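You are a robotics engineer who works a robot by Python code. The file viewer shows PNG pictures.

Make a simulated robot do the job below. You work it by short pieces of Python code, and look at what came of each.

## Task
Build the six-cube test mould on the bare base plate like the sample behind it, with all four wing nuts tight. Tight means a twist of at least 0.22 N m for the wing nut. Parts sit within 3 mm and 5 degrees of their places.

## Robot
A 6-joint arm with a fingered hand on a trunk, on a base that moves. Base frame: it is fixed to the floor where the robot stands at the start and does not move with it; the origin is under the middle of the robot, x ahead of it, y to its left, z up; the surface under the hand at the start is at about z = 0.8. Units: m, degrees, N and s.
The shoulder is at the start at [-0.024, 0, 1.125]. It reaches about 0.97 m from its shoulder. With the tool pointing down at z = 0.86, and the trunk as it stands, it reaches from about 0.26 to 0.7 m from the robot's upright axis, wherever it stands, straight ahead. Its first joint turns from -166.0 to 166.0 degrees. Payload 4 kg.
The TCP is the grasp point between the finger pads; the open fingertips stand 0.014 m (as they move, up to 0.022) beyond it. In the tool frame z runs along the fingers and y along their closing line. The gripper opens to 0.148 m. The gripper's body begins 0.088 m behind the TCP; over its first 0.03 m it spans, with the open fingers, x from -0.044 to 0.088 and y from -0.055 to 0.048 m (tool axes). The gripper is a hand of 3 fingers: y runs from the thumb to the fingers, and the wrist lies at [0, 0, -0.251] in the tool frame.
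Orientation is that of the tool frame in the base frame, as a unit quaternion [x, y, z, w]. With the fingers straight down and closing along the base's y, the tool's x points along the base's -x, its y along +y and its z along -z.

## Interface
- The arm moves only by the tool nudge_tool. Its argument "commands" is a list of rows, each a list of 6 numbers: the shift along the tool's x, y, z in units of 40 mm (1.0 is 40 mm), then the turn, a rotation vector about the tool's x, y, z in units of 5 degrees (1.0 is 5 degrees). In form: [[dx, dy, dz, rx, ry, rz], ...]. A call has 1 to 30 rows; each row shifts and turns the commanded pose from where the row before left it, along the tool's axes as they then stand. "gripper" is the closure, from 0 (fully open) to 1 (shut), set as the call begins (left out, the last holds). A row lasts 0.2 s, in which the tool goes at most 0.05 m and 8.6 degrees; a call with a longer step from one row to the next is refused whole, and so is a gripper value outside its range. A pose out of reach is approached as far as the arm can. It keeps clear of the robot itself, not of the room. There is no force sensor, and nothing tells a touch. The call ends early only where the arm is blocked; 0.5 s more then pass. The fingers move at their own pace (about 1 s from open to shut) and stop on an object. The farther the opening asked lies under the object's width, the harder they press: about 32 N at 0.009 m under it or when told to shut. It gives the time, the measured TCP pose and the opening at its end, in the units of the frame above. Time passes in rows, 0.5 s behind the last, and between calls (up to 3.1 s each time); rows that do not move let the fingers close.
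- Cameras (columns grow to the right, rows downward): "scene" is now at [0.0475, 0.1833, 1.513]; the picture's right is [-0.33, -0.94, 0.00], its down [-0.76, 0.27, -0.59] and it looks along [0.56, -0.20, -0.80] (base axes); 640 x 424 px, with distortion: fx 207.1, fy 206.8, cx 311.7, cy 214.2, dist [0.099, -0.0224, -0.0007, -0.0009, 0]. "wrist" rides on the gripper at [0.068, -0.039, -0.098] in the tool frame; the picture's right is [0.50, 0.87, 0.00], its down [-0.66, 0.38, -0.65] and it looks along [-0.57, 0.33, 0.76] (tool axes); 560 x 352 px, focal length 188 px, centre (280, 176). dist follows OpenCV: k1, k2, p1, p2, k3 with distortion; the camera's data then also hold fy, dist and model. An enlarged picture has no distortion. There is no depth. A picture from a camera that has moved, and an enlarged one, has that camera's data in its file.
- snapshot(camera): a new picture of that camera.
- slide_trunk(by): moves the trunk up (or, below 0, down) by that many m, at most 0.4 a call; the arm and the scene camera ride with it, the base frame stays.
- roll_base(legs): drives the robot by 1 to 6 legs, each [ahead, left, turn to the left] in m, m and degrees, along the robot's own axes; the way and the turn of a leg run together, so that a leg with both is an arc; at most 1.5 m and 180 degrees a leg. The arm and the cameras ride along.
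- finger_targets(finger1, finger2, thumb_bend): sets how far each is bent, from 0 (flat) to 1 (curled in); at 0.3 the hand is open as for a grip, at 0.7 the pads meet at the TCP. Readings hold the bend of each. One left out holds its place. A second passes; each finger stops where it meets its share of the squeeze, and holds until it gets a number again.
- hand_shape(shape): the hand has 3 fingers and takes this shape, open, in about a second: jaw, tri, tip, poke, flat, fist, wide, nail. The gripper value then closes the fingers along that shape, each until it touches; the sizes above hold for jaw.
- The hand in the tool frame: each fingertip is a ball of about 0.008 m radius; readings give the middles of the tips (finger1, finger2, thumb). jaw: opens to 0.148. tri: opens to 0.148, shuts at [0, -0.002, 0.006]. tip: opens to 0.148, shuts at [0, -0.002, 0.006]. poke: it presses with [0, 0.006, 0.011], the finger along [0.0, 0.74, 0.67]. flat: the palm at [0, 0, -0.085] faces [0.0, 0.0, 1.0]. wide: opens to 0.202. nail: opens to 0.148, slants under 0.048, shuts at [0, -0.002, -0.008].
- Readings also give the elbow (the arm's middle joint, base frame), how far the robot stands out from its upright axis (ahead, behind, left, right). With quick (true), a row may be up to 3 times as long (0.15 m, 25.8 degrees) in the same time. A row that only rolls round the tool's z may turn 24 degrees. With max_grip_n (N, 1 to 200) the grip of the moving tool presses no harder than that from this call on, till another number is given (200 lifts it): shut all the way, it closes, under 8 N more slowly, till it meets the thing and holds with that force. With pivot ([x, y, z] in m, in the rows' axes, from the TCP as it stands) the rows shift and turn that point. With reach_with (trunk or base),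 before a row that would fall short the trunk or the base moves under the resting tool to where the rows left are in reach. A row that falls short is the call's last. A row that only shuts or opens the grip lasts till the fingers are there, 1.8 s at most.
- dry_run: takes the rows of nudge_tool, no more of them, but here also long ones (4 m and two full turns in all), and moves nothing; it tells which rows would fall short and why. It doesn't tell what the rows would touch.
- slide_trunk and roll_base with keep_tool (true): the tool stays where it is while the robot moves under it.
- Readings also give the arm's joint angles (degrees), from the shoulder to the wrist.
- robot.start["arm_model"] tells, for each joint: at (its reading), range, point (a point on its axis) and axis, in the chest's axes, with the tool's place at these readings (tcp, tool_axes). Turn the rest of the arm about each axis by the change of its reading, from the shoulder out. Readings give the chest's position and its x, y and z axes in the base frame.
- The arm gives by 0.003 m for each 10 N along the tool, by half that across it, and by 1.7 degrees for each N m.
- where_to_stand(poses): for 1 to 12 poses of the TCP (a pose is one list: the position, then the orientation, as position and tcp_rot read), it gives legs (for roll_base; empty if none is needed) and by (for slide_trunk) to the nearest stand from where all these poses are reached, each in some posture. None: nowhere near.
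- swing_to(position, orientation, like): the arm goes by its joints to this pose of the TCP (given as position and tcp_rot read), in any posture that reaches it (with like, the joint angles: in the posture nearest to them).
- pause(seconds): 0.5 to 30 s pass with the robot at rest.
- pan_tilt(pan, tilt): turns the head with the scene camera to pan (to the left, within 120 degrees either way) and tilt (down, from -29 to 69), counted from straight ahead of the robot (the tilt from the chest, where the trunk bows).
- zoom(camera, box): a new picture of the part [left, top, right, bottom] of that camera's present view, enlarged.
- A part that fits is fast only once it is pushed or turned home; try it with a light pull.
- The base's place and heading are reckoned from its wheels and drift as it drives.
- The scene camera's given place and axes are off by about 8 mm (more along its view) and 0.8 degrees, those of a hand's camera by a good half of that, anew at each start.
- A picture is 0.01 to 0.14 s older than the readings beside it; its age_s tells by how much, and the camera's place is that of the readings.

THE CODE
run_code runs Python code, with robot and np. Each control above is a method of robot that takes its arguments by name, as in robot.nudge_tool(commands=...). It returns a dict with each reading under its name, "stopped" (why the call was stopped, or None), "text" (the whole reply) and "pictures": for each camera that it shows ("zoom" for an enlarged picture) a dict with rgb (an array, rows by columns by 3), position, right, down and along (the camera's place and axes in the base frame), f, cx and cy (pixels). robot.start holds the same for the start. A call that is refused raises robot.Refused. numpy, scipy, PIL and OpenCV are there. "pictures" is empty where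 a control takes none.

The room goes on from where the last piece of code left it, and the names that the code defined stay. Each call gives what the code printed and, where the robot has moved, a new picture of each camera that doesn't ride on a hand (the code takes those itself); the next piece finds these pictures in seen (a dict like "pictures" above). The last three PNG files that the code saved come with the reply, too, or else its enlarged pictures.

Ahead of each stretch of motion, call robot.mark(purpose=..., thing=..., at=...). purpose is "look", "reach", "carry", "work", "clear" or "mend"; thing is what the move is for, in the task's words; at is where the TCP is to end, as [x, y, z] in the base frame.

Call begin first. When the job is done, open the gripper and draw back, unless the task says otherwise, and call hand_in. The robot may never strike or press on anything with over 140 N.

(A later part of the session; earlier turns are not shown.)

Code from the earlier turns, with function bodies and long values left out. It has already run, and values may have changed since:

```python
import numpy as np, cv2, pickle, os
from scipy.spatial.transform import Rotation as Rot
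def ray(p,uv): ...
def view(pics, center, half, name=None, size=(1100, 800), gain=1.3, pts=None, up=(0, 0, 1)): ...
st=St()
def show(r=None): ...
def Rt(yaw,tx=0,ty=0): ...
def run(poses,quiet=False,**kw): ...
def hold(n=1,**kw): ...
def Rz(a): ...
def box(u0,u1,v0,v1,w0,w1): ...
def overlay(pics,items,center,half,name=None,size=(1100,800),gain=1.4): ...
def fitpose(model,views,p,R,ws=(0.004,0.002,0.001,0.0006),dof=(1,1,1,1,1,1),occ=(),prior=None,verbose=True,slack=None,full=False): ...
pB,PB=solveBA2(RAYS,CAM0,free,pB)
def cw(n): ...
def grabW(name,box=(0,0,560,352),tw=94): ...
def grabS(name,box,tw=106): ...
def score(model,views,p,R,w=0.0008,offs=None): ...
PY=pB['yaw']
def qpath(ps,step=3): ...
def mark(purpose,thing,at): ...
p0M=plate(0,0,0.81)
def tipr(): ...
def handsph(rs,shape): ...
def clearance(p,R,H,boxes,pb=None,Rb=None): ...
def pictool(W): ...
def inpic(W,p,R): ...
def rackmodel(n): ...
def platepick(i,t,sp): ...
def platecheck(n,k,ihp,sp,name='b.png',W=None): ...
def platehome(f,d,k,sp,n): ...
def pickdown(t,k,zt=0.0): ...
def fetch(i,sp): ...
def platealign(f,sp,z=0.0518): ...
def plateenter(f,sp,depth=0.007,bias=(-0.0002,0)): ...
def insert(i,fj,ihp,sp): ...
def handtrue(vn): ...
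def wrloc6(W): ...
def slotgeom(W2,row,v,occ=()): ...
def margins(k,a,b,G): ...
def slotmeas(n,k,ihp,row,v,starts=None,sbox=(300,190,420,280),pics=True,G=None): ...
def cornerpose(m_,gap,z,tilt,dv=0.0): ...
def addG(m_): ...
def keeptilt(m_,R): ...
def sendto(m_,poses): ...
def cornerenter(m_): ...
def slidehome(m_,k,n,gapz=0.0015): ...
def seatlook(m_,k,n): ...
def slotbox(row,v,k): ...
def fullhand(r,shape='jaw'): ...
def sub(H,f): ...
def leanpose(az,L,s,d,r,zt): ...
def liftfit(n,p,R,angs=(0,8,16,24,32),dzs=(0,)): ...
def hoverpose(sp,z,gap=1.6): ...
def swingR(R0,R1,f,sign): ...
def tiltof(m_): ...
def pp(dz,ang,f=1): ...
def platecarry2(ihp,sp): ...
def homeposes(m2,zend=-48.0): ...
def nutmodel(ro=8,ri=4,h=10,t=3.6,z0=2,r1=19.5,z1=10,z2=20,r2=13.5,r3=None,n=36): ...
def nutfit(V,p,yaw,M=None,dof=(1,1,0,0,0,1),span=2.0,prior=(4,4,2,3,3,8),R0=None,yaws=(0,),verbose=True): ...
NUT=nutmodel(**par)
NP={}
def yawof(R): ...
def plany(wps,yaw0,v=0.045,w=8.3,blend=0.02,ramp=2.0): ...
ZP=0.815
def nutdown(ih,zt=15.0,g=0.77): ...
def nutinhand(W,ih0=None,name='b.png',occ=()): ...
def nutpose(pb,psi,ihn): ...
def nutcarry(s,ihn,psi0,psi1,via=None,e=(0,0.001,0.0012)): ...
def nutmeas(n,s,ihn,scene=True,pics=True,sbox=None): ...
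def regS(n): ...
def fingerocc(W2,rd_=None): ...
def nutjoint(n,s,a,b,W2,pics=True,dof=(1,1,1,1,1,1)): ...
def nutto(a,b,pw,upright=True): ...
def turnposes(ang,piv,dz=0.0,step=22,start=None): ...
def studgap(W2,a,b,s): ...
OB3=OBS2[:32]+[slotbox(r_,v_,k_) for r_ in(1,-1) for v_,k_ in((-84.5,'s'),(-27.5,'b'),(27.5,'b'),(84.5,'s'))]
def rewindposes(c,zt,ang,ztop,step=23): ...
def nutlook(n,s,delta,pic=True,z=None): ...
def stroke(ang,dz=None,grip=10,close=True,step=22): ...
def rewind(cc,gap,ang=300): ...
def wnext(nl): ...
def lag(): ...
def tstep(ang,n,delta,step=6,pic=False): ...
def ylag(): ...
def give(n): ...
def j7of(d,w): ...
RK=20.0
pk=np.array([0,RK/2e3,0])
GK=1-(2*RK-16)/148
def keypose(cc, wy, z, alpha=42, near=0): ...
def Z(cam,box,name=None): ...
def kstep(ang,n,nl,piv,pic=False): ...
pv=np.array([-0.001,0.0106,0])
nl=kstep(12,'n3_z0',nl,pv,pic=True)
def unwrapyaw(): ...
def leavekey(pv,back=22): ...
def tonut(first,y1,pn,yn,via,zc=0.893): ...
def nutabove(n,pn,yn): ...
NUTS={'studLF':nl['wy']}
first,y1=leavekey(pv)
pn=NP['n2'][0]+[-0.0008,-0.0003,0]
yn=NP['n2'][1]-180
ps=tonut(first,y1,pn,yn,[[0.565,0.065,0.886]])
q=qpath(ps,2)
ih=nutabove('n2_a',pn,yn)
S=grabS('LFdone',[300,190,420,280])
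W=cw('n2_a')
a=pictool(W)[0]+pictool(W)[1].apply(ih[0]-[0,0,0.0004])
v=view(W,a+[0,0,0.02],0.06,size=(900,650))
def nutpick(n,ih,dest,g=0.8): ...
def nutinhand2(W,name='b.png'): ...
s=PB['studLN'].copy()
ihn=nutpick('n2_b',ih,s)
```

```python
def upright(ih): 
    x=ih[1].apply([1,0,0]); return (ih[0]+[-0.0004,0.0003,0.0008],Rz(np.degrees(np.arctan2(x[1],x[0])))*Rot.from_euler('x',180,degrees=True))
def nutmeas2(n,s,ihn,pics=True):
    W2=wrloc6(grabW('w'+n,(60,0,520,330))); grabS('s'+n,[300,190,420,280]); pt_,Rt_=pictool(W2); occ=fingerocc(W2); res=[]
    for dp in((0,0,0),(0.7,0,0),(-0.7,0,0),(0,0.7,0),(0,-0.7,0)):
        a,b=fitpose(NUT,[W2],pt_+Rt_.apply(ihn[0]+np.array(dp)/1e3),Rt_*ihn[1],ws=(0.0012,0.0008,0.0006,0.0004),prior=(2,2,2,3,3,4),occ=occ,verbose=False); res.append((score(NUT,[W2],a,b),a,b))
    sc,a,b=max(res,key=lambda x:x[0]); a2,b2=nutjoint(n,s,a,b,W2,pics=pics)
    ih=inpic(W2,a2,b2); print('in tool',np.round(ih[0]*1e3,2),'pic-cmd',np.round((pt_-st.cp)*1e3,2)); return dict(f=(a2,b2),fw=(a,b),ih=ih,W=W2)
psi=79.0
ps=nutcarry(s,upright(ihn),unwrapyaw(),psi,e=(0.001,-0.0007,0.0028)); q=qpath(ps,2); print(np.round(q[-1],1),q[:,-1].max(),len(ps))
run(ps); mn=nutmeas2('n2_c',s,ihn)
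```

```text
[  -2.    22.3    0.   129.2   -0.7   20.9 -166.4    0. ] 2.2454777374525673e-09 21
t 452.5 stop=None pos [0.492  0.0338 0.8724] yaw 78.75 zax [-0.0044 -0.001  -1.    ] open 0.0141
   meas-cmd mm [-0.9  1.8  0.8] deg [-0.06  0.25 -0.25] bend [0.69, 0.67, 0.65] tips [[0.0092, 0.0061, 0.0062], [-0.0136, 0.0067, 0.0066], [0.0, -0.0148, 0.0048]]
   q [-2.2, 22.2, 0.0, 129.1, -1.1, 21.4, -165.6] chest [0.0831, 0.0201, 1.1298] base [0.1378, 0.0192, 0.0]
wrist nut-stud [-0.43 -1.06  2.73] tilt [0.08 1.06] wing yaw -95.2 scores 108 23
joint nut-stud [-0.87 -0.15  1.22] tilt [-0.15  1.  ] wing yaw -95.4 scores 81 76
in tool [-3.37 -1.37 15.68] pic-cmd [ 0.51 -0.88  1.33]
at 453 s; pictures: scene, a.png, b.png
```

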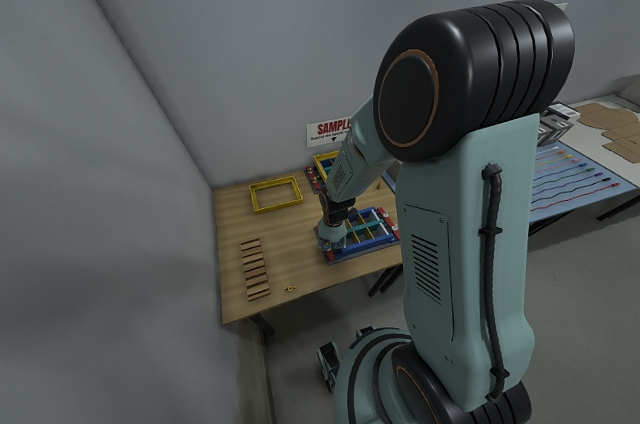

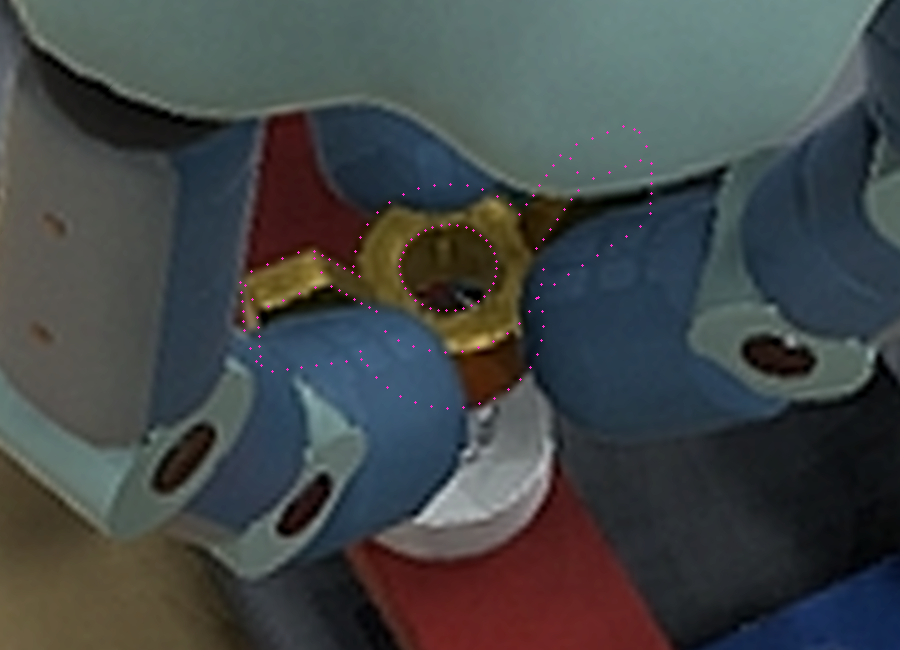

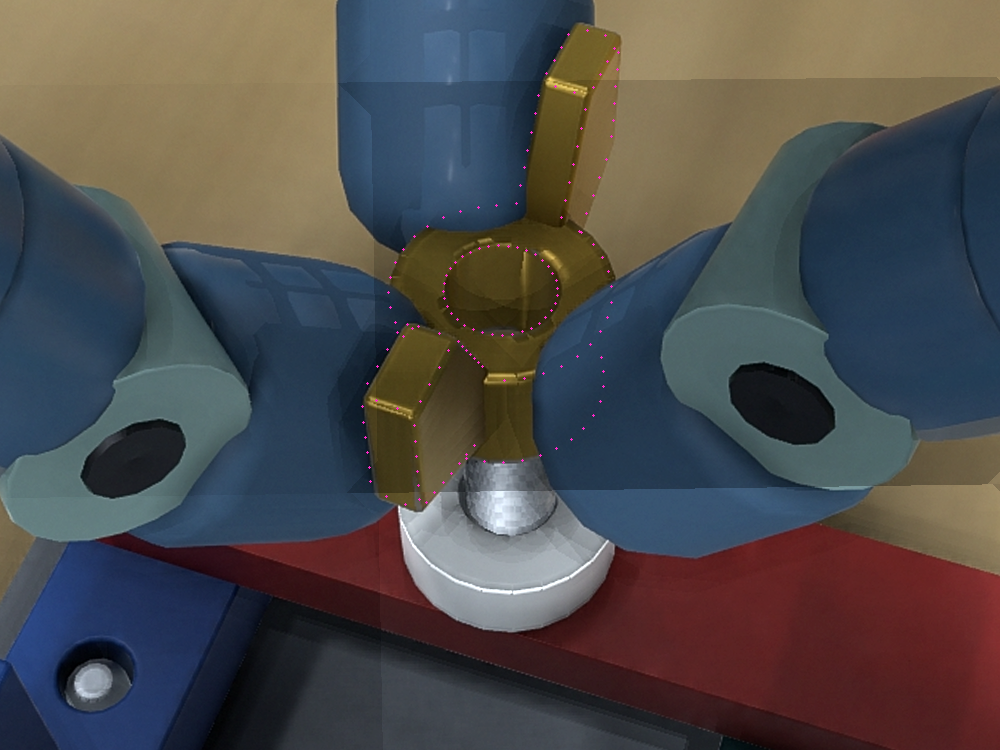

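```python
def nuton(n,mn,s):
    d=(mn['f'][0]*0.65+mn['fw'][0]*0.35-s); p0=st.cp.copy(); lat=-np.r_[d[:2],0]; h=d[2]
    run([(p0+lat+[0,0,-z],st.cR) for z in(max(h-0.0008,0),h+0.0015,h+0.004,h+0.007)],quiet=True)
    m1=nutmeas2(n+'1',s,mn['ih'],pics=False); d=m1['f'][0]*0.65+m1['fw'][0]*0.35-s
    if not(d[2]<-0.005 and np.abs(m1['ih'][0]-mn['ih'][0]).max()<0.0015):
        nutjoint(n+'1',s,*m1['f'],m1['W']); return m1,False
    p0=st.cp.copy(); lat=-np.r_[d[:2],0]*0.7; h=d[2]+0.013+0.0028
    run([(p0+lat+[0,0,-h*f],st.cR) for f in(0.25,0.55,0.82,1)])
    m1=nutmeas2(n+'2',s,m1['ih']); m1['gap']=studgap(m1['W'],*m1['fw'],s); print('stud over nut bottom %.2f'%(m1['gap']*1e3)); return m1,True
m1,ok=nuton('n2_d',mn,s)
```

```text
wrist nut-stud [ 0.86 -0.45 -5.51] tilt [0.08 0.75] wing yaw -95.0 scores 109 26
joint nut-stud [ 0.4   0.27 -6.8 ] tilt [0.04 0.89] wing yaw -95.2 scores 80 66
in tool [-3.18 -1.4  15.51] pic-cmd [ 1.11 -0.73  1.89]
t 454.7 stop=None pos [0.4923 0.0339 0.8555] yaw 78.75 zax [-0.0031 -0.0025 -1.    ] open 0.0144
   meas-cmd mm [-0.9  1.5  2. ] deg [-0.15  0.18 -0.25] bend [0.69, 0.67, 0.65] tips [[0.0092, 0.0061, 0.0062], [-0.0122, 0.0074, 0.0047], [0.0, -0.0148, 0.0048]]
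   q [-2.2, 24.7, 0.0, 128.8, -1.3, 19.2, -165.3] chest [0.0827, 0.0201, 1.1299] base [0.1377, 0.0192, 0.0]
wrist nut-stud [  0.16  -0.05 -12.43] tilt [ 0.48 -0.87] wing yaw -94.8 scores 100 25
joint nut-stud [ -0.14   0.48 -13.31] tilt [ 0.28 -1.09] wing yaw -94.9 scores 77 76
in tool [-3.53 -1.24 14.51] pic-cmd [ 1.   -0.85  3.77]
stud over nut bottom 13.06
at 455 s; pictures: scene, a.png, b.png
```

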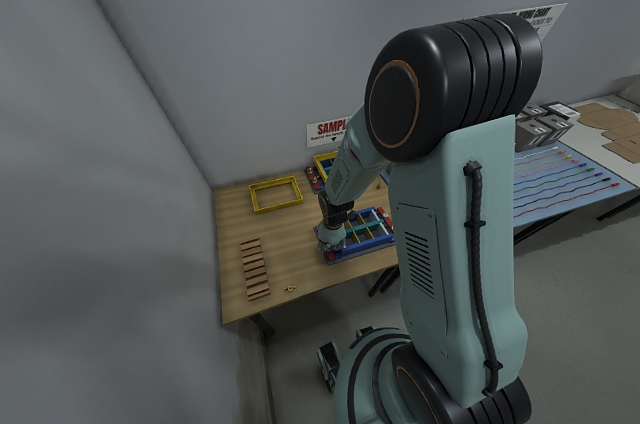

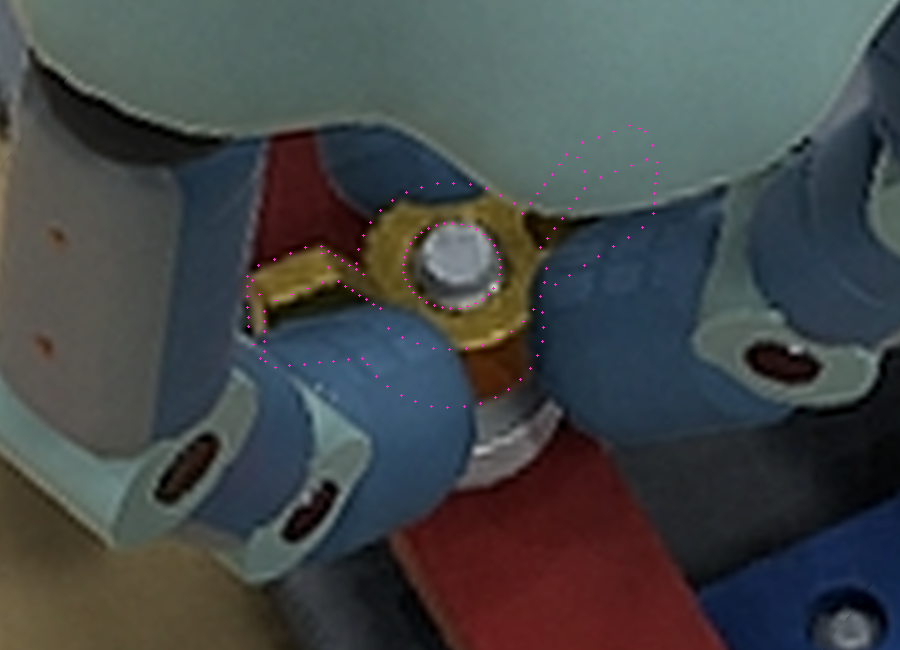

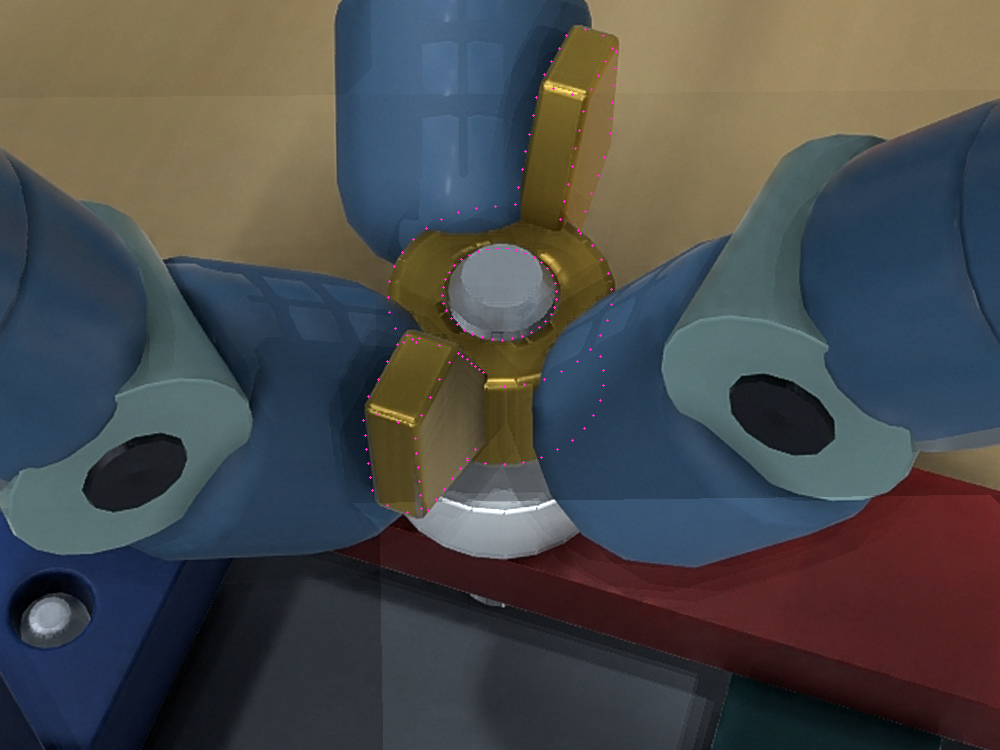

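```python
class Trk: pass
def track(T,nl,hand):
    d=(T.wy-nl['wy']-hand+90)%180-90+hand; T.tot+=d; T.wy=nl['wy']; print('   turned %.0f, total %.0f, depth expected %.2f'%(d,T.tot,13.0+T.tot*1.25/360),'j7',st.r['joint angles'][6])
def firststroke(n,m1,s):
    T=Trk(); T.tot=0; T.wy=np.degrees(np.arctan2(*m1['f'][1].apply([1,0,0])[1::-1]))%180
    x=m1['ih'][1].apply([1,0,0]); dl=(np.degrees(np.arctan2(x[1],x[0]))+90)%180-90
    piv=np.r_[m1['ih'][0][:2]*0.9,0]; T.cc=(st.cp+st.cR.apply(piv))[:2]; ang=166.5-st.r['joint angles'][6]
    mark('work','wing nut',st.cp); run(turnposes(ang,piv),quick=True,quiet=True)
    nl=nutlook(n,s,dl,pic=False); track(T,nl,ang); return T,nl
def cycle(n,T,nl,s,ang0=300,pic=False):
    ang=ang0+float(np.clip(-((nl['delta']+30)%60-30),-8,12)); gap=0.013+T.tot*1.25e-3/360
    rewind(T.cc,gap,ang); nl=nutlook(n+'a',s,(nl['delta']+ang)%180,pic=pic); track(T,nl,0)
    if abs((nl['delta']+30)%60-30)>12 or np.hypot(*nl['ih'][0][:2])>0.003 or abs(nl['gap']-gap)>0.0006: print('CHECK'); return nl,False
    T.cc=T.cc+0.5*pictool(nl['W'])[1].apply(np.r_[nl['ih'][0][:2]-[0,-0.0004],0])[:2]*0.5
    stroke(ang); nl=nutlook(n+'b',s,nl['delta']-5,pic=pic); track(T,nl,ang); return nl,True
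T,nl=firststroke('n2_e',m1,s); print(T.cc,s[:2]-T.cc)
ok=abs(nl['gap']-0.01415)<0.0005
for j in range(3):
    if ok: nl,ok=cycle('n2_f%d'%j,T,nl,s,pic=j==2)
```

```text
nut: score 66 stud over nut bottom 13.50 nut-stud [  0.11   0.24 -13.34] in tool [-2.25 -2.13 12.24] wing angle in tool -18.8 wing yaw 125.9 pic-cmd [ 0.18 -0.16  1.47] yaw lag pic -0.05
   turned 319, total 319, depth expected 14.11 j7 166.3
[0.49494115 0.03535193] [ 0.00125205 -0.00102295]
at 458 s; pictures: scene, 8249_zoom.png, 8250_zoom.png, 8251_zoom.png
```

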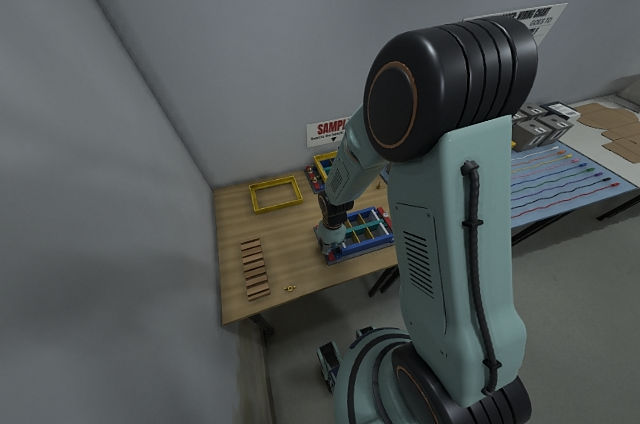

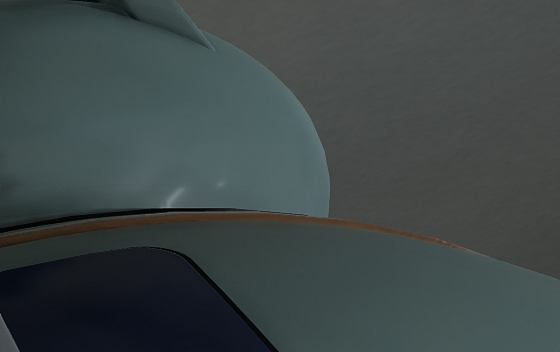

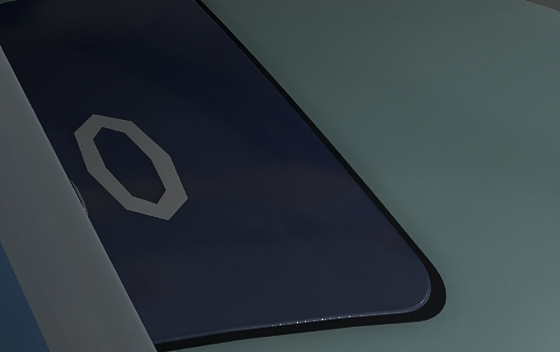

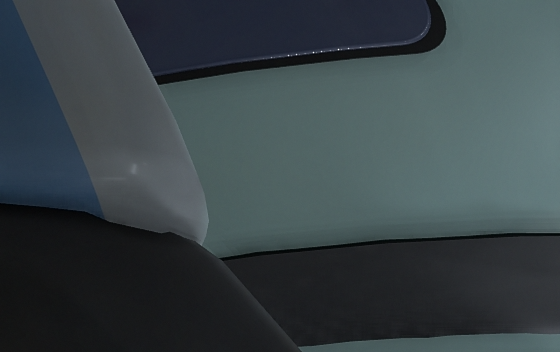

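```python
overlay(nl['W'],[(NUT,nl['a'],nl['b'])],nl['a'],0.04,'b.png',size=(1000,750))
show()
ih_=nutinhand2(nl['W'],name='a.png')
```

```text
t 458.4 stop=None pos [0.4935 0.0339 0.8543] yaw 107.03 zax [-0.0068 -0.0025 -1.    ] open 0.0145
   meas-cmd mm [-1.3  1.9  0.8] deg [-0.14  0.39 -0.17] bend [0.68, 0.68, 0.65] tips [[0.0105, 0.0054, 0.0053], [-0.0106, 0.0077, 0.004], [0.0, -0.0148, 0.0048]]
   q [-2.2, 25.1, 0.0, 128.5, -1.3, 19.2, 166.3] chest [0.0826, 0.0199, 1.1298] base [0.1377, 0.0192, 0.0]
[45, 45, 40, 39, 38, 37, 36, 30] nut bottom in tool [ 0.42 -1.02 14.91] axis lean (x,y) deg [-0.37  0.66] wing angle -11.53
at 458 s; pictures: b.png, a.png
```

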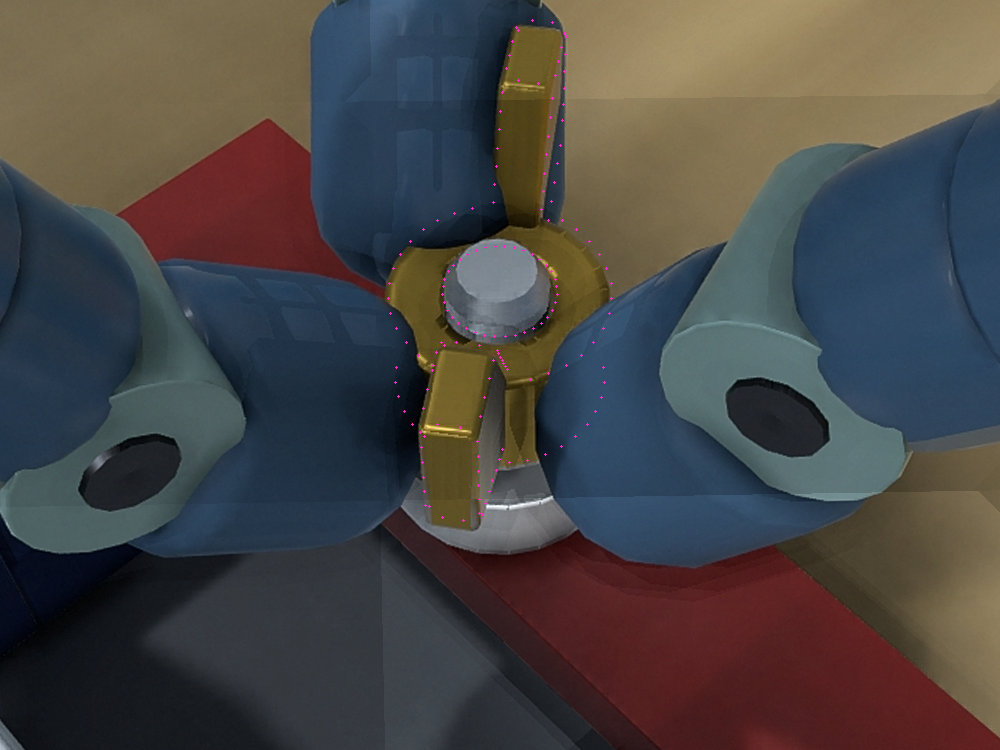

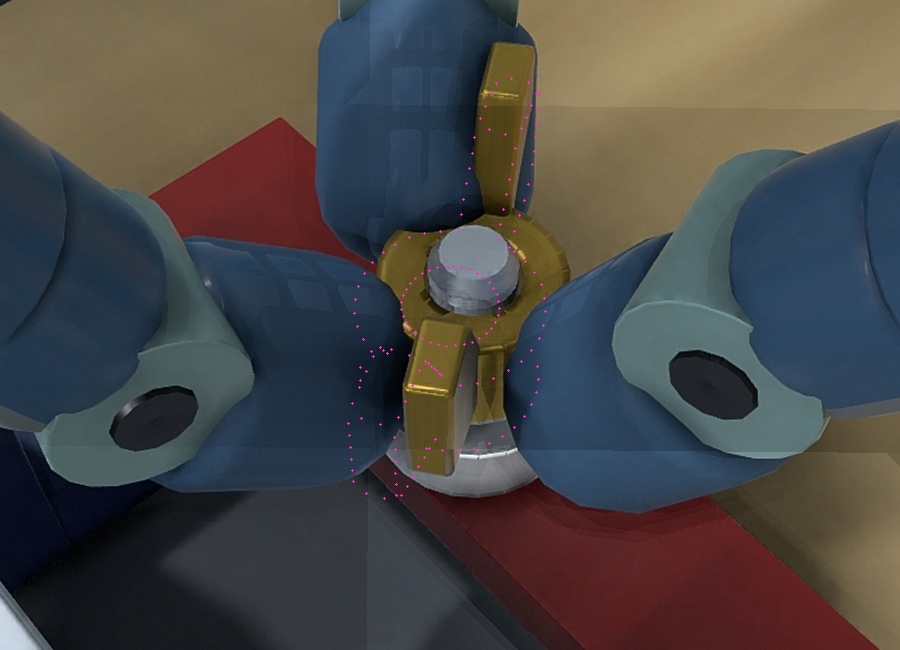

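```python
def cycle(n,T,nl,s,ang0=300,pic=False):
    dl=(nl['delta']+30)%60-30; ang=ang0+float(np.clip(-dl,-8,20)); gap=0.013+T.tot*1.25e-3/360
    rewind(T.cc,gap,ang); nl=nutlook(n+'a',s,(nl['delta']+ang)%180,pic=True,z=0.856-gap); track(T,nl,0)
    if abs((nl['delta']+30)%60-30)>12 or np.hypot(*nl['ih'][0][:2])>0.003 or abs(nl['gap']-gap)>0.0006: print('CHECK'); return nl,False
    T.cc=T.cc+0.25*pictool(nl['W'])[1].apply(np.r_[nl['ih'][0][:2]-[0,-0.0004],0])[:2]
    stroke(ang); nl=nutlook(n+'b',s,nl['delta']-5,pic=pic,z=0.856-gap-0.001); track(T,nl,ang); return nl,True
ok=True
for j in range(3):
    if ok: nl,ok=cycle('n2_f%d'%j,T,nl,s,pic=j==2)
```

```text
nut: score 100 stud over nut bottom 14.02 nut-stud [ -0.05  -0.03 -14.04] in tool [ 0.46 -1.67 12.96] wing angle in tool 119.5 wing yaw 126.1 pic-cmd [-0.03  0.07 -0.02] yaw lag pic -0.38
   turned -0, total 319, depth expected 14.11 j7 -151.9
t 467.2 stop=None pos [0.493  0.038  0.8524] yaw 107.12 zax [-0.008  -0.0041 -1.    ] open 0.0150
   meas-cmd mm [-1.9  2.7 -1.5] deg [-0.23  0.46 -0.08] bend [0.66, 0.69, 0.65] tips [[0.0137, 0.0074, 0.0056], [-0.0087, 0.0059, 0.0048], [-0.0002, -0.0148, 0.0054]]
   q [-2.8, 25.3, 0.0, 128.5, -1.6, 19.2, 167.1] chest [0.0828, 0.0204, 1.1298] base [0.1378, 0.0192, 0.0]
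nut: score 85 stud over nut bottom 15.04 nut-stud [ -0.04   0.13 -14.63] in tool [ 2.06 -1.09 12.35] wing angle in tool 113.2 wing yaw 174.1 pic-cmd [-0.35  0.83 -0.11] yaw lag pic 0.09
   turned 312, total 631, depth expected 15.19 j7 167.1
nut: score 103 stud over nut bottom 15.40 nut-stud [ -0.2   -0.54 -14.95] in tool [ 1.01 -0.89 13.63] wing angle in tool 60.4 wing yaw 173.5 pic-cmd [ 0.76 -0.03  0.82] yaw lag pic -0.11
   turned 1, total 632, depth expected 15.19 j7 -140.7
t 475.8 stop=None pos [0.495  0.0361 0.853 ] yaw 107.03 zax [-0.008  -0.0041 -1.    ] open 0.0181
   meas-cmd mm [-0.2  1.   0.2] deg [-0.23  0.46 -0.17] bend [0.67, 0.68, 0.65] tips [[0.0134, 0.0047, 0.0035], [-0.0113, 0.0051, 0.0057], [-0.0004, -0.0149, 0.005]]
   q [-2.7, 25.5, 0.0, 128.3, -1.8, 19.1, 167.3] chest [0.083, 0.0203, 1.1298] base [0.1377, 0.0192, 0.0]
nut: score 75 stud over nut bottom 16.28 nut-stud [  0.26  -0.29 -15.6 ] in tool [ 0.75 -0.12 12.54] wing angle in tool 53.7 wing yaw 53.3 pic-cmd [ 1.01 -0.33  0.15] yaw lag pic -0.15
   turned 300, total 932, depth expected 16.24 j7 167.3
nut: score 95 stud over nut bottom 16.15 nut-stud [ -0.06  -0.22 -16.24] in tool [-0.17 -1.08 13.29] wing angle in tool 0.0 wing yaw 53.4 pic-cmd [ 0.12 -0.24  0.24] yaw lag pic -0.08
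   turned -0, total 932, depth expected 16.23 j7 -140.1
t 484.6 stop=None pos [0.495  0.0353 0.8505] yaw 107.19 zax [-0.0019 -0.006  -1.    ] open 0.0134
   meas-cmd mm [-0.1  0.5 -1.3] deg [-0.34  0.11 -0.01] bend [0.67, 0.68, 0.66] tips [[0.0125, 0.0067, 0.0051], [-0.0105, 0.0069, 0.0047], [-0.0002, -0.0141, 0.0056]]
   q [-2.6, 25.6, 0.0, 128.5, -1.9, 18.5, 167.2] chest [0.0831, 0.0195, 1.1298] base [0.1377, 0.0192, 0.0]
nut: score 102 stud over nut bottom 17.27 nut-stud [  0.24  -0.14 -16.81] in tool [-0.23 -0.47 12.08] wing angle in tool -1.3 wing yaw 108.5 pic-cmd [ 0.95 -0.94 -0.48] yaw lag pic 0.06
   turned 305, total 1237, depth expected 17.29 j7 167.2
at 485 s; pictures: scene, b.png
```

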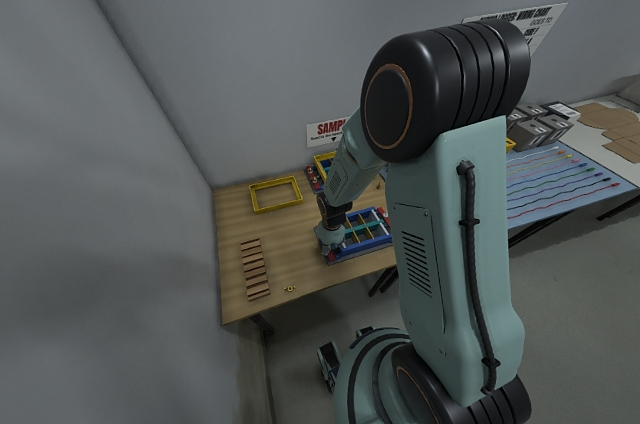

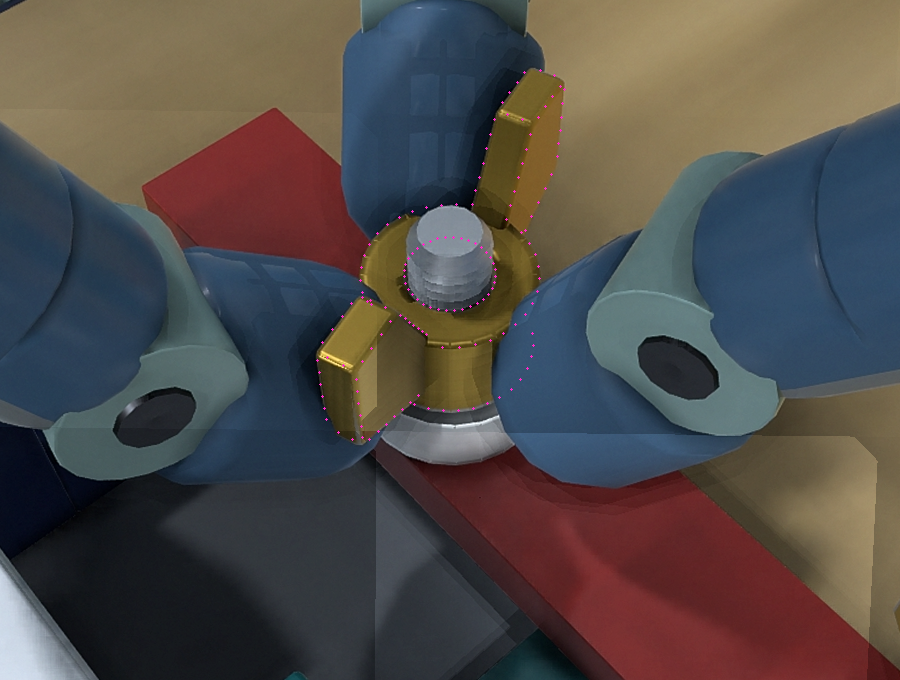

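```python
def rewind(cc,gap,ang=300,ez=None):
    ez=EZ if ez is None else ez
    ps=rewindposes(cc,0.856-gap+0.0150-ez,ang,0.856-gap+0.0367-ez); mark('reach','wing nut',ps[-1][0]); return run(ps,gripper=0.77,quick=True,quiet=True)
def nutboxes():
    out=[]
    for k_,wy in NUTS.items():
        c=Rz(-PY).apply(PB[k_]-p0M)*1e3
        for r_ in np.linspace(-16.6,16.6,12):
            u,v=c[0]+r_*np.cos(np.radians(wy-PY)),c[1]+r_*np.sin(np.radians(wy-PY)); out.append(box(u-2.2,u+2.2,v-2.2,v+2.2,28,48.8))
    return out
def keyoptions(s,wy,need):
    y0=unwrapyaw(); j0=st.r['joint angles'][6]; HK=fullhand(RK); out=[]; ob=OB3+nutboxes()
    for kk in range(-3,4):
        y=wy+42+180*kk; j=j0-(y-y0)
        if j>-165 and j+need+29<165: out.append((y,round(j),min(clearance(np.r_[s[:2],0.857]-Rt(y-d).apply(pk),Rt(y-d),HK,ob)[0] for d in np.arange(0,need+40,5))))
    return out
def tokey(T,yK,zK):
    p0=st.cp.copy(); y0=unwrapyaw(); tot=yK-y0; pK=np.r_[T.cc,zK]-Rt(yK).apply(pk); n=max(2,int(np.ceil((abs(tot)-28)/22)))
    AA=[0,0,np.sign(tot)*6]+list(np.linspace(np.sign(tot)*6,tot-np.sign(tot)*6,n+2)[1:])+[tot,tot]; zt=zK+0.019
    ZZ=[p0[2]+0.003,p0[2]+0.013,zt-0.001]+[zt]*n+[zt-0.004,zK+0.005,zK]
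    ps=[(np.r_[p0[:2]+(pK[:2]-p0[:2])*np.clip((j-1)/(n+1),0,1),z],Rt(y0+a_)) for j,(a_,z) in enumerate(zip(AA,ZZ))]
    mark('reach','wing nut',pK); run(ps,gripper=GK,max_grip_n=40,quick=True,quiet=True)
EZ=0.0003
nl,ok=cycle('n2_g',T,nl,s,ang0=240,pic=True)
print(keyoptions(s,nl['wy'],1535-T.tot))
```

```text
nut: score 121 stud over nut bottom 17.41 nut-stud [ -0.9   -0.8  -16.32] in tool [-0.06 -2.11 13.99] wing angle in tool 60.1 wing yaw 108.5 pic-cmd [0.41 0.83 0.31] yaw lag pic 0.10
   turned 0, total 1237, depth expected 17.29 j7 -74.1
t 492.0 stop=None pos [0.4937 0.0351 0.8504] yaw 107.12 zax [-0.0088  0.0015 -1.    ] open 0.0193
   meas-cmd mm [-1.6  0.3 -2.2] deg [ 0.09  0.51 -0.08] bend [0.68, 0.68, 0.64] tips [[0.0124, 0.0041, 0.0048], [-0.0099, 0.0075, 0.0054], [0.0, -0.0156, 0.0026]]
   q [-2.4, 25.7, 0.0, 128.4, -0.7, 18.9, 165.9] chest [0.0829, 0.0195, 1.1298] base [0.1377, 0.0192, 0.0]
nut: score 79 stud over nut bottom 18.16 nut-stud [  0.22  -0.16 -17.94] in tool [-0.27 -0.95 13.31] wing angle in tool 54.6 wing yaw 52.4 pic-cmd [ 0.38 -1.14 -1.14] yaw lag pic -0.14
   turned 236, total 1473, depth expected 18.11 j7 165.9
[(np.float64(-85.5633261208304), -1, np.float64(10.4))]
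at 492 s; pictures: scene, b.png
```

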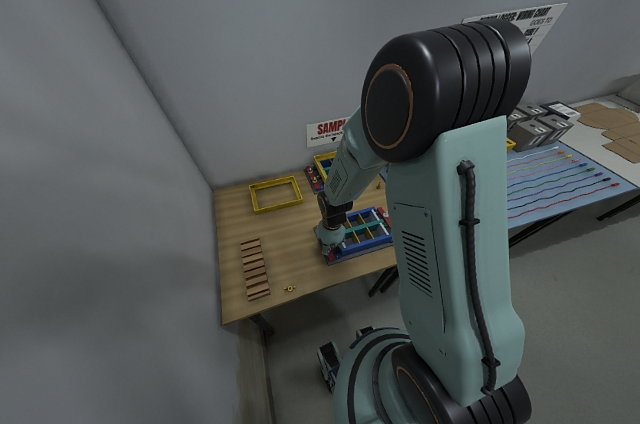

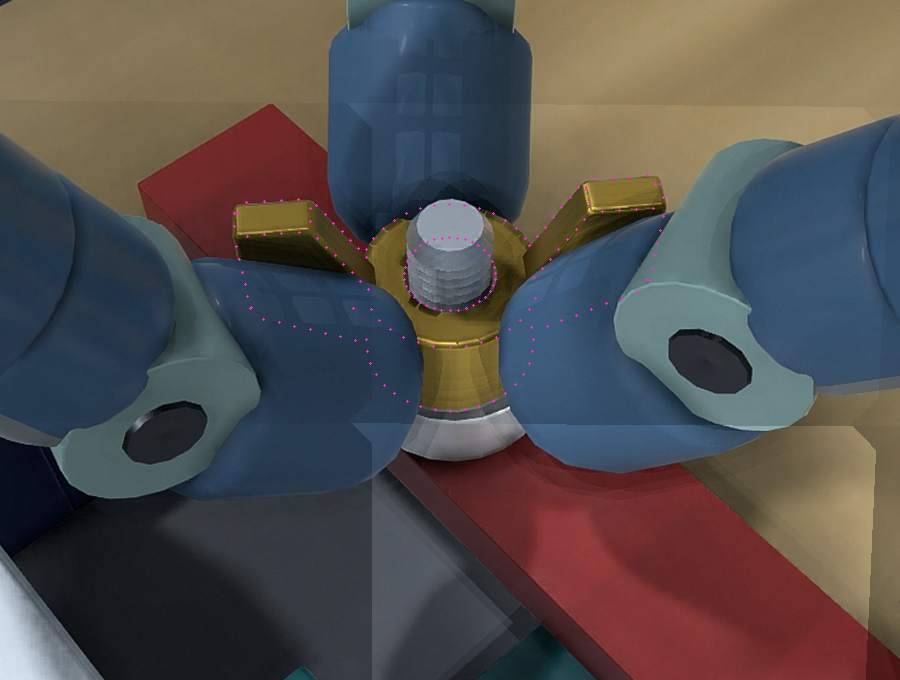

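```python
def keytighten(n,T,nl,s,yK,first_to=1505):
    tokey(T,yK,0.8573-EZ); nl=nutlook(n+'0',s,42,z=0.838); track(T,nl,0); d,w,dm,wm,y,r=give(n+'0'); T.lag0=(w[2]+wm[2])/2; print('   free lag %.2f'%T.lag0)
    if not(33<nl['delta']<55 and np.hypot(*(nl['ih'][0]-pk)[:2])<0.003): print('CHECK'); return nl,None
    pv=np.r_[(nl['ih'][0][:2]*0.75+pk[:2]*0.25),0]
    ang=nl['delta']-17+max(0,first_to-T.tot)
    mark('work','wing nut',st.cp); run(turnposes(ang,pv,0,step=12),quiet=True,quick=True)
    nl=kread(n+'1',T,s,17,ang); return nl,pv
def kread(n,T,s,dl,ang):
    nl=nutlook(n,s,dl,z=0.838); d,w,dm,wm,y,r=give(n); nl['lag']=(w[2]+wm[2])/2
    track(T,nl,min(ang,40)); print('   give %.2f deg -> %.2f N m'%(nl['lag']-T.lag0,(nl['lag']-T.lag0)/1.7),'pic',np.round(d,1),np.round(w,2),'read',np.round(wm,2),'tips',np.round(np.array(r['fingertips'])[:2,:2]*1e3,1).tolist()); return nl
def kmore(n,T,nl,s,pv,ang):
    mark('work','wing nut',st.cp); run(turnposes(ang,pv,0,step=8),quiet=True); return kread(n,T,s,nl['delta']-3,ang)
nl,pv=keytighten('n2_k',T,nl,s,-85.56)
```

```text
nut: score 88 stud over nut bottom 18.06 nut-stud [ -0.34  -0.13 -17.71] in tool [-1.27 10.81 18.91] wing angle in tool 42.1 wing yaw 52.3 pic-cmd [-0.12  0.97  0.34] yaw lag pic -0.05
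   turned 0, total 1473, depth expected 18.11 j7 -1.5
   free lag -0.12
nut: score 71 stud over nut bottom 17.91 nut-stud [ -0.24  -0.06 -17.34] in tool [-1.3  10.04 18.6 ] wing angle in tool 13.4 wing yaw 24.0 pic-cmd [0.74 0.61 0.31] yaw lag pic 0.26
   turned 28, total 1501, depth expected 18.21 j7 59.1
   give 0.34 deg -> 0.20 N m pic [0.7 0.6 0.3] [-0.14  0.36  0.26] read [-0.33  0.25  0.18] tips [[17.3, 6.7], [-17.6, 14.4]]
at 497 s; pictures: scene, b.png
```

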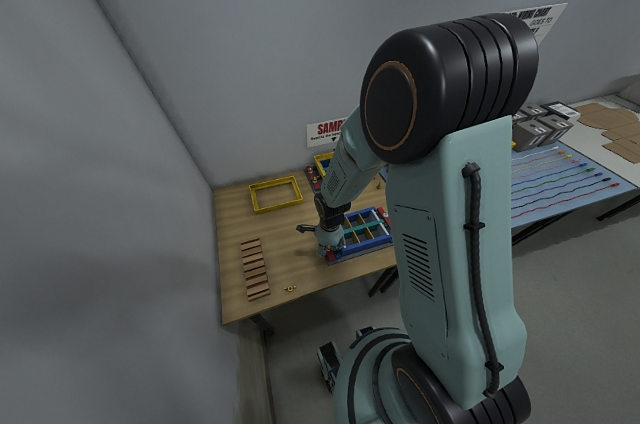

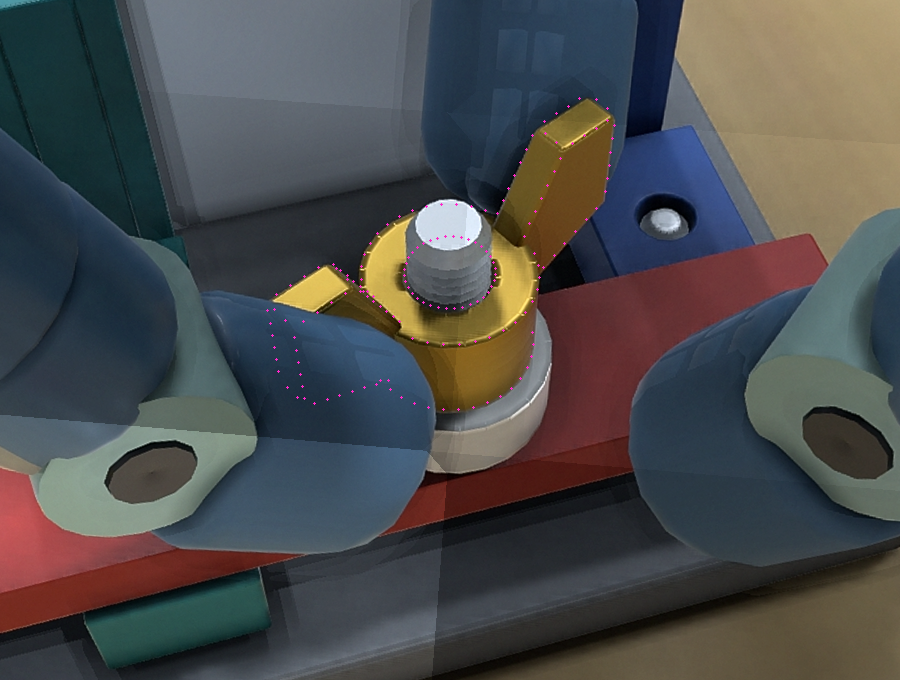

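```python
nl=kmore('n2_k2',T,nl,s,pv,18)
if nl['lag']-T.lag0<0.72 and nl['delta']>8: nl=kmore('n2_k3',T,nl,s,pv,12)
```

```text
nut: score 85 stud over nut bottom 18.15 nut-stud [ -0.32  -0.15 -18.07] in tool [-2.58  9.8  19.18] wing angle in tool 13.8 wing yaw 5.9 pic-cmd [1.75 0.48 0.18] yaw lag pic 0.62
   turned 18, total 1519, depth expected 18.27 j7 76.0
   give 0.82 deg -> 0.48 N m pic [1.8 0.5 0.2] [0.08 0.28 0.62] read [-0.04  0.23  0.79] tips [[17.2, 8.0], [-19.3, 12.7]]
at 498 s; pictures: scene, b.png
```

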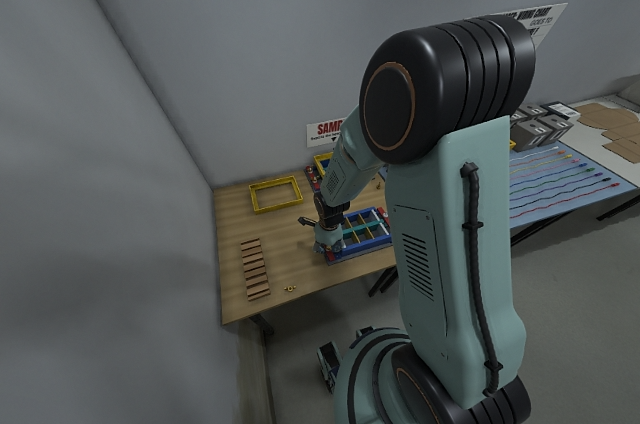

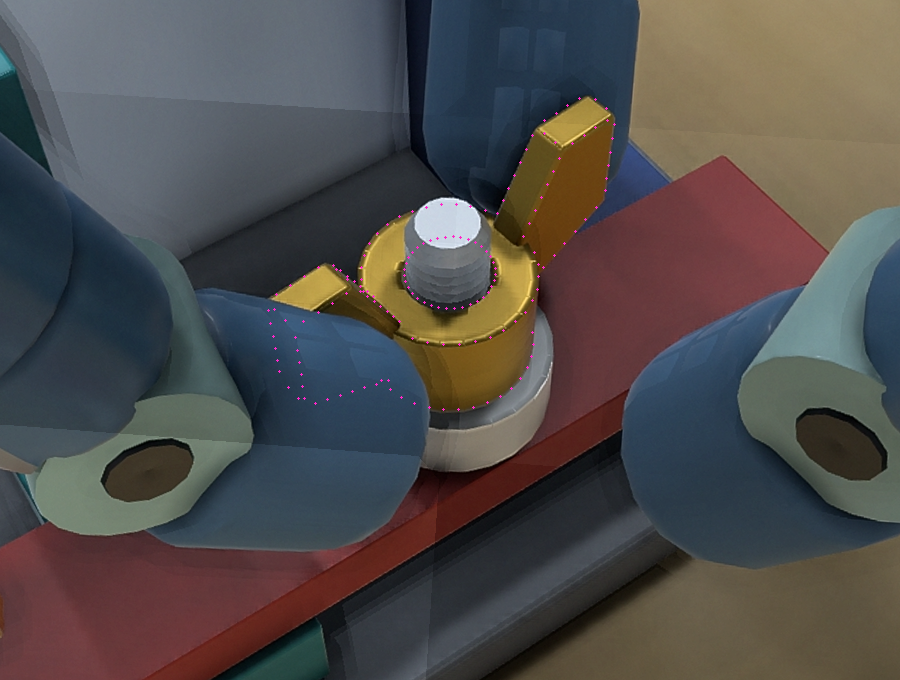

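```python
nl=kmore('n2_k3',T,nl,s,pv,13)
```

```text
nut: score 81 stud over nut bottom 18.09 nut-stud [ -0.27   0.23 -17.92] in tool [-2.19 10.21 19.01] wing angle in tool 12.9 wing yaw 174.2 pic-cmd [1.25 0.91 0.11] yaw lag pic 0.93
   turned 12, total 1531, depth expected 18.32 j7 89.1
   give 1.13 deg -> 0.66 N m pic [1.2 0.9 0.1] [-0.11  0.4   0.93] read [-0.37  0.44  1.08] tips [[18.5, 7.7], [-18.7, 13.0]]
at 499 s; pictures: scene, b.png
```

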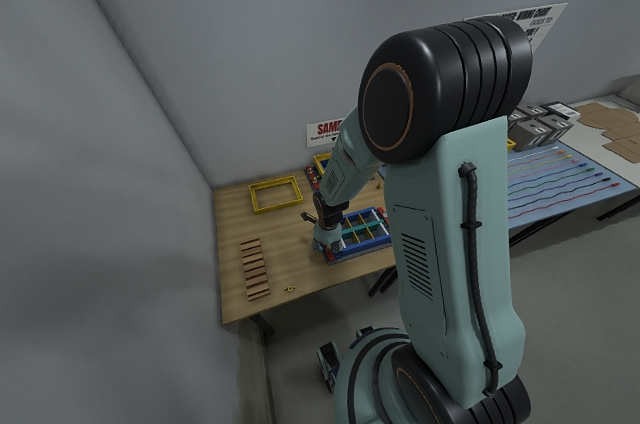

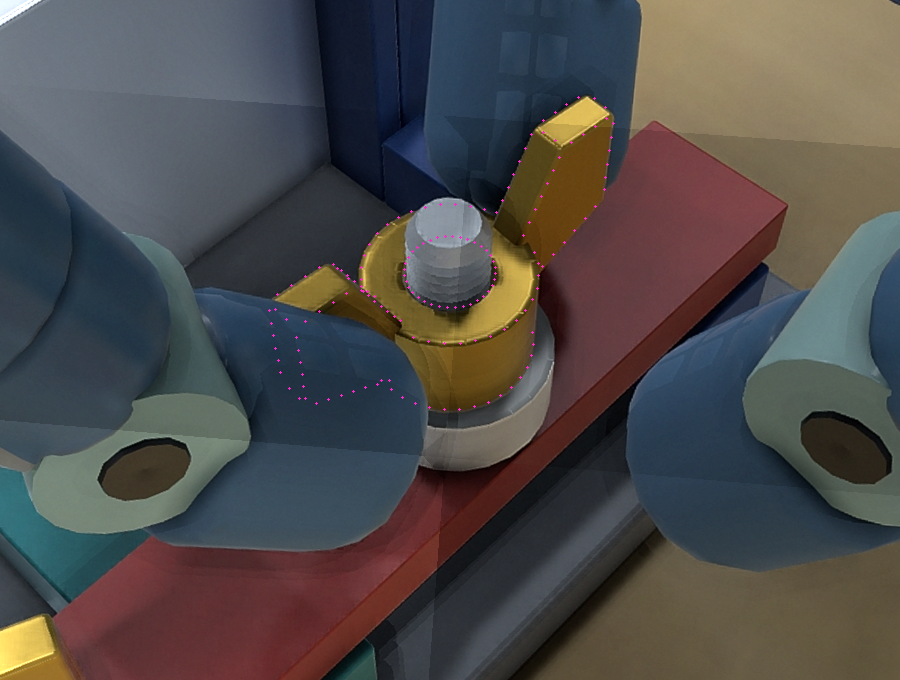

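```python
NUTS['studLN']=nl['wy']
first,y1=leavekey(pv,back=24); pn=NP['n1'][0]+[-0.0008,-0.0003,0]; yn=NP['n1'][1]-180; print(y1,yn)
ps=tonut(first,y1,pn,yn,[[0.478,0.07,0.886]]); q=qpath(ps,1); print(np.round(q[::2],1),len(ps))
assert q[:,-1].max()<0.5 and np.abs(np.diff(q[:,4])).max()<12
mark('clear','wing nut',first[-1][0]); run(ps[:4],quiet=True)
mark('reach','wing nut',np.r_[pn[:2],ZP]); run(ps[4:],gripper=0.77)
ih=nutabove('n1_a',pn,yn)
```

```text
-146.8900884296133 -100.53820270535931
[[ -3.8  24.7   0.  128.8  -1.6  19.   81.1   0. ]
 [ -3.7  23.1   0.  129.4  -1.5  20.   64.9   0. ]
 [ -5.2  20.5   0.  130.2  -1.9  21.8  61.    0. ]
 [-15.3  19.3   0.  133.6  -5.9  19.9  57.8   0. ]
 [-26.1  20.6   0.  134.9 -10.8  18.   56.3   0. ]
 [-31.9  25.2   0.  134.4 -16.3  14.5  58.1   0. ]
 [-31.9  26.2   0.  134.3 -17.3  13.7  59.    0. ]] 12
t 502.1 stop=None pos [0.4115 0.2055 0.8403] yaw -100.51 zax [-0.009  -0.0049 -0.9999] open 0.0353
   meas-cmd mm [ 0.8  1.4 -1.7] deg [-0.28  0.51  0.03] bend [0.61, 0.61, 0.6] tips [[0.0211, 0.0124, 0.0062], [-0.0223, 0.0121, 0.0059], [-0.0005, -0.0249, 0.0059]]
   q [-32.0, 26.6, 0.0, 133.7, -16.3, 14.3, 58.2] chest [0.0831, 0.0201, 1.1298] base [0.1378, 0.0192, 0.0]
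fit pos [409.96 205.58 801.66] rpy [   0.     0.  -100.5] ['151 pts med 0.06'] sd [0.11 0.31 0.55 0.24] off []
  scores [112, 54, 53, 47, 41]
nut in tool [-1.17 -0.81 39.64] -100.58
at 502 s; pictures: scene, b.png
```

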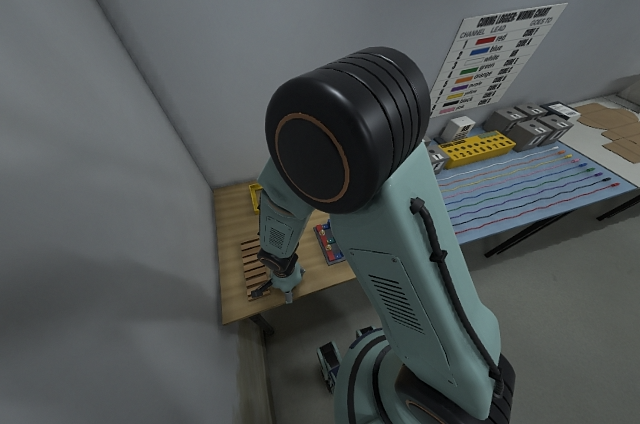

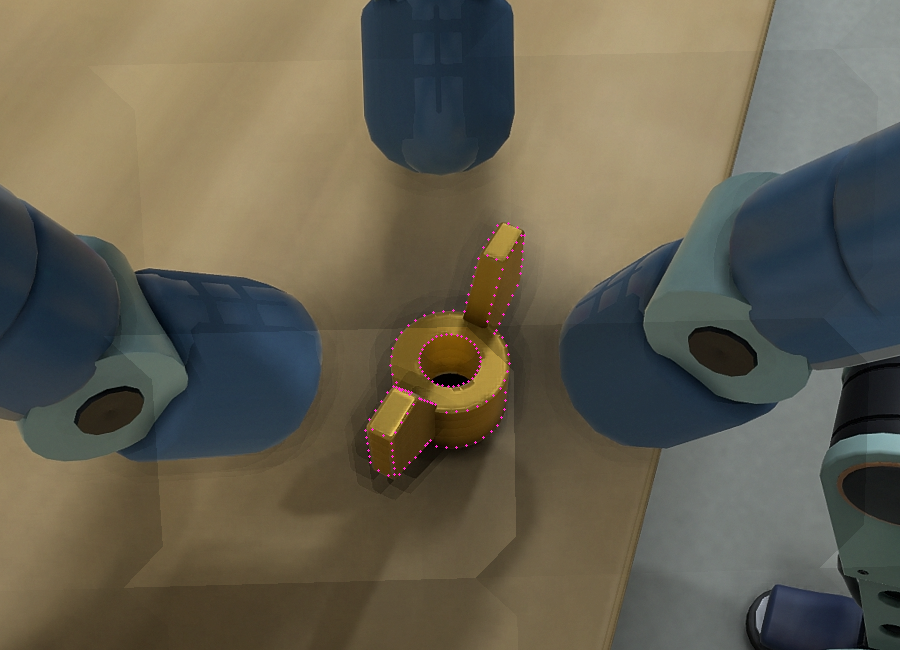

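```python
def nutinhand2(W,name='b.png'):
    pt_,Rt_=pictool(W); occ=fingerocc(W); F=Rot.from_euler('x',180,degrees=True); res=[]
    tp=np.array(st.r['fingertips']); c0=tp[:,:2].mean(0)
    for dl in(-7,0,7):
        for dx,dy in((0,0),(-1.8,-1),(1.8,-1),(0,-1.8)):
            a,b=fitpose(NUT,[W],pt_+Rt_.apply([c0[0]+dx/1e3,c0[1]+dy/1e3,0.0148]),Rt_*Rz(dl)*F,ws=(0.002,0.0012,0.0008),prior=(1.5,1.5,1,1.5,1.5,5),occ=occ,verbose=False)
            a,b=fitpose(NUT,[W],a,b,ws=(0.0008,0.0006,0.0004),prior=(2,2,2,4,4,4),occ=occ,verbose=False); res.append((score(NUT,[W],a,b),a,b))
    res.sort(key=lambda x:-x[0]); a,b=res[0][1:]; ih=inpic(W,a,b); ax=-ih[1].apply([0,0,1]); x=ih[1].apply([1,0,0])
    print([int(r[0]) for r in res],'nut bottom in tool',np.round(ih[0]*1e3,2),'axis lean (x,y) deg',np.round(np.degrees(ax[:2]),2),'wing angle',round((np.degrees(np.arctan2(x[1],x[0]))+90)%180-90,2))
    if name: overlay(W,[(NUT,a,b)],a+b.apply([0,0,0.008]),0.04,name,size=(900,650))
    return ih
s=PB['studRN'].copy()
ihn=nutpick('n1_b',ih,s,g=0.77)
```

```text
t 506.1 stop=None pos [0.4103 0.2052 0.8401] yaw -100.67 zax [-0.0072 -0.0008 -1.    ] open 0.0135
   meas-cmd mm [ 0.2  2.2 -0.9] deg [-0.04  0.41 -0.14] bend [0.67, 0.68, 0.66] tips [[0.0114, 0.0069, 0.0057], [-0.0114, 0.0062, 0.0049], [0.0, -0.0148, 0.0057]]
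   q [-31.9, 26.6, 0.0, 134.1, -16.5, 13.9, 58.4] chest [0.0831, 0.0201, 1.1298] base [0.1378, 0.0192, 0.0]
[99, 99, 95, 95, 95, 94, 94, 68, 64, 63, 61, 43] nut bottom in tool [ 0.4  -1.18 15.55] axis lean (x,y) deg [-0.57  1.12] wing angle 3.01
at 506 s; pictures: scene, b.png
```

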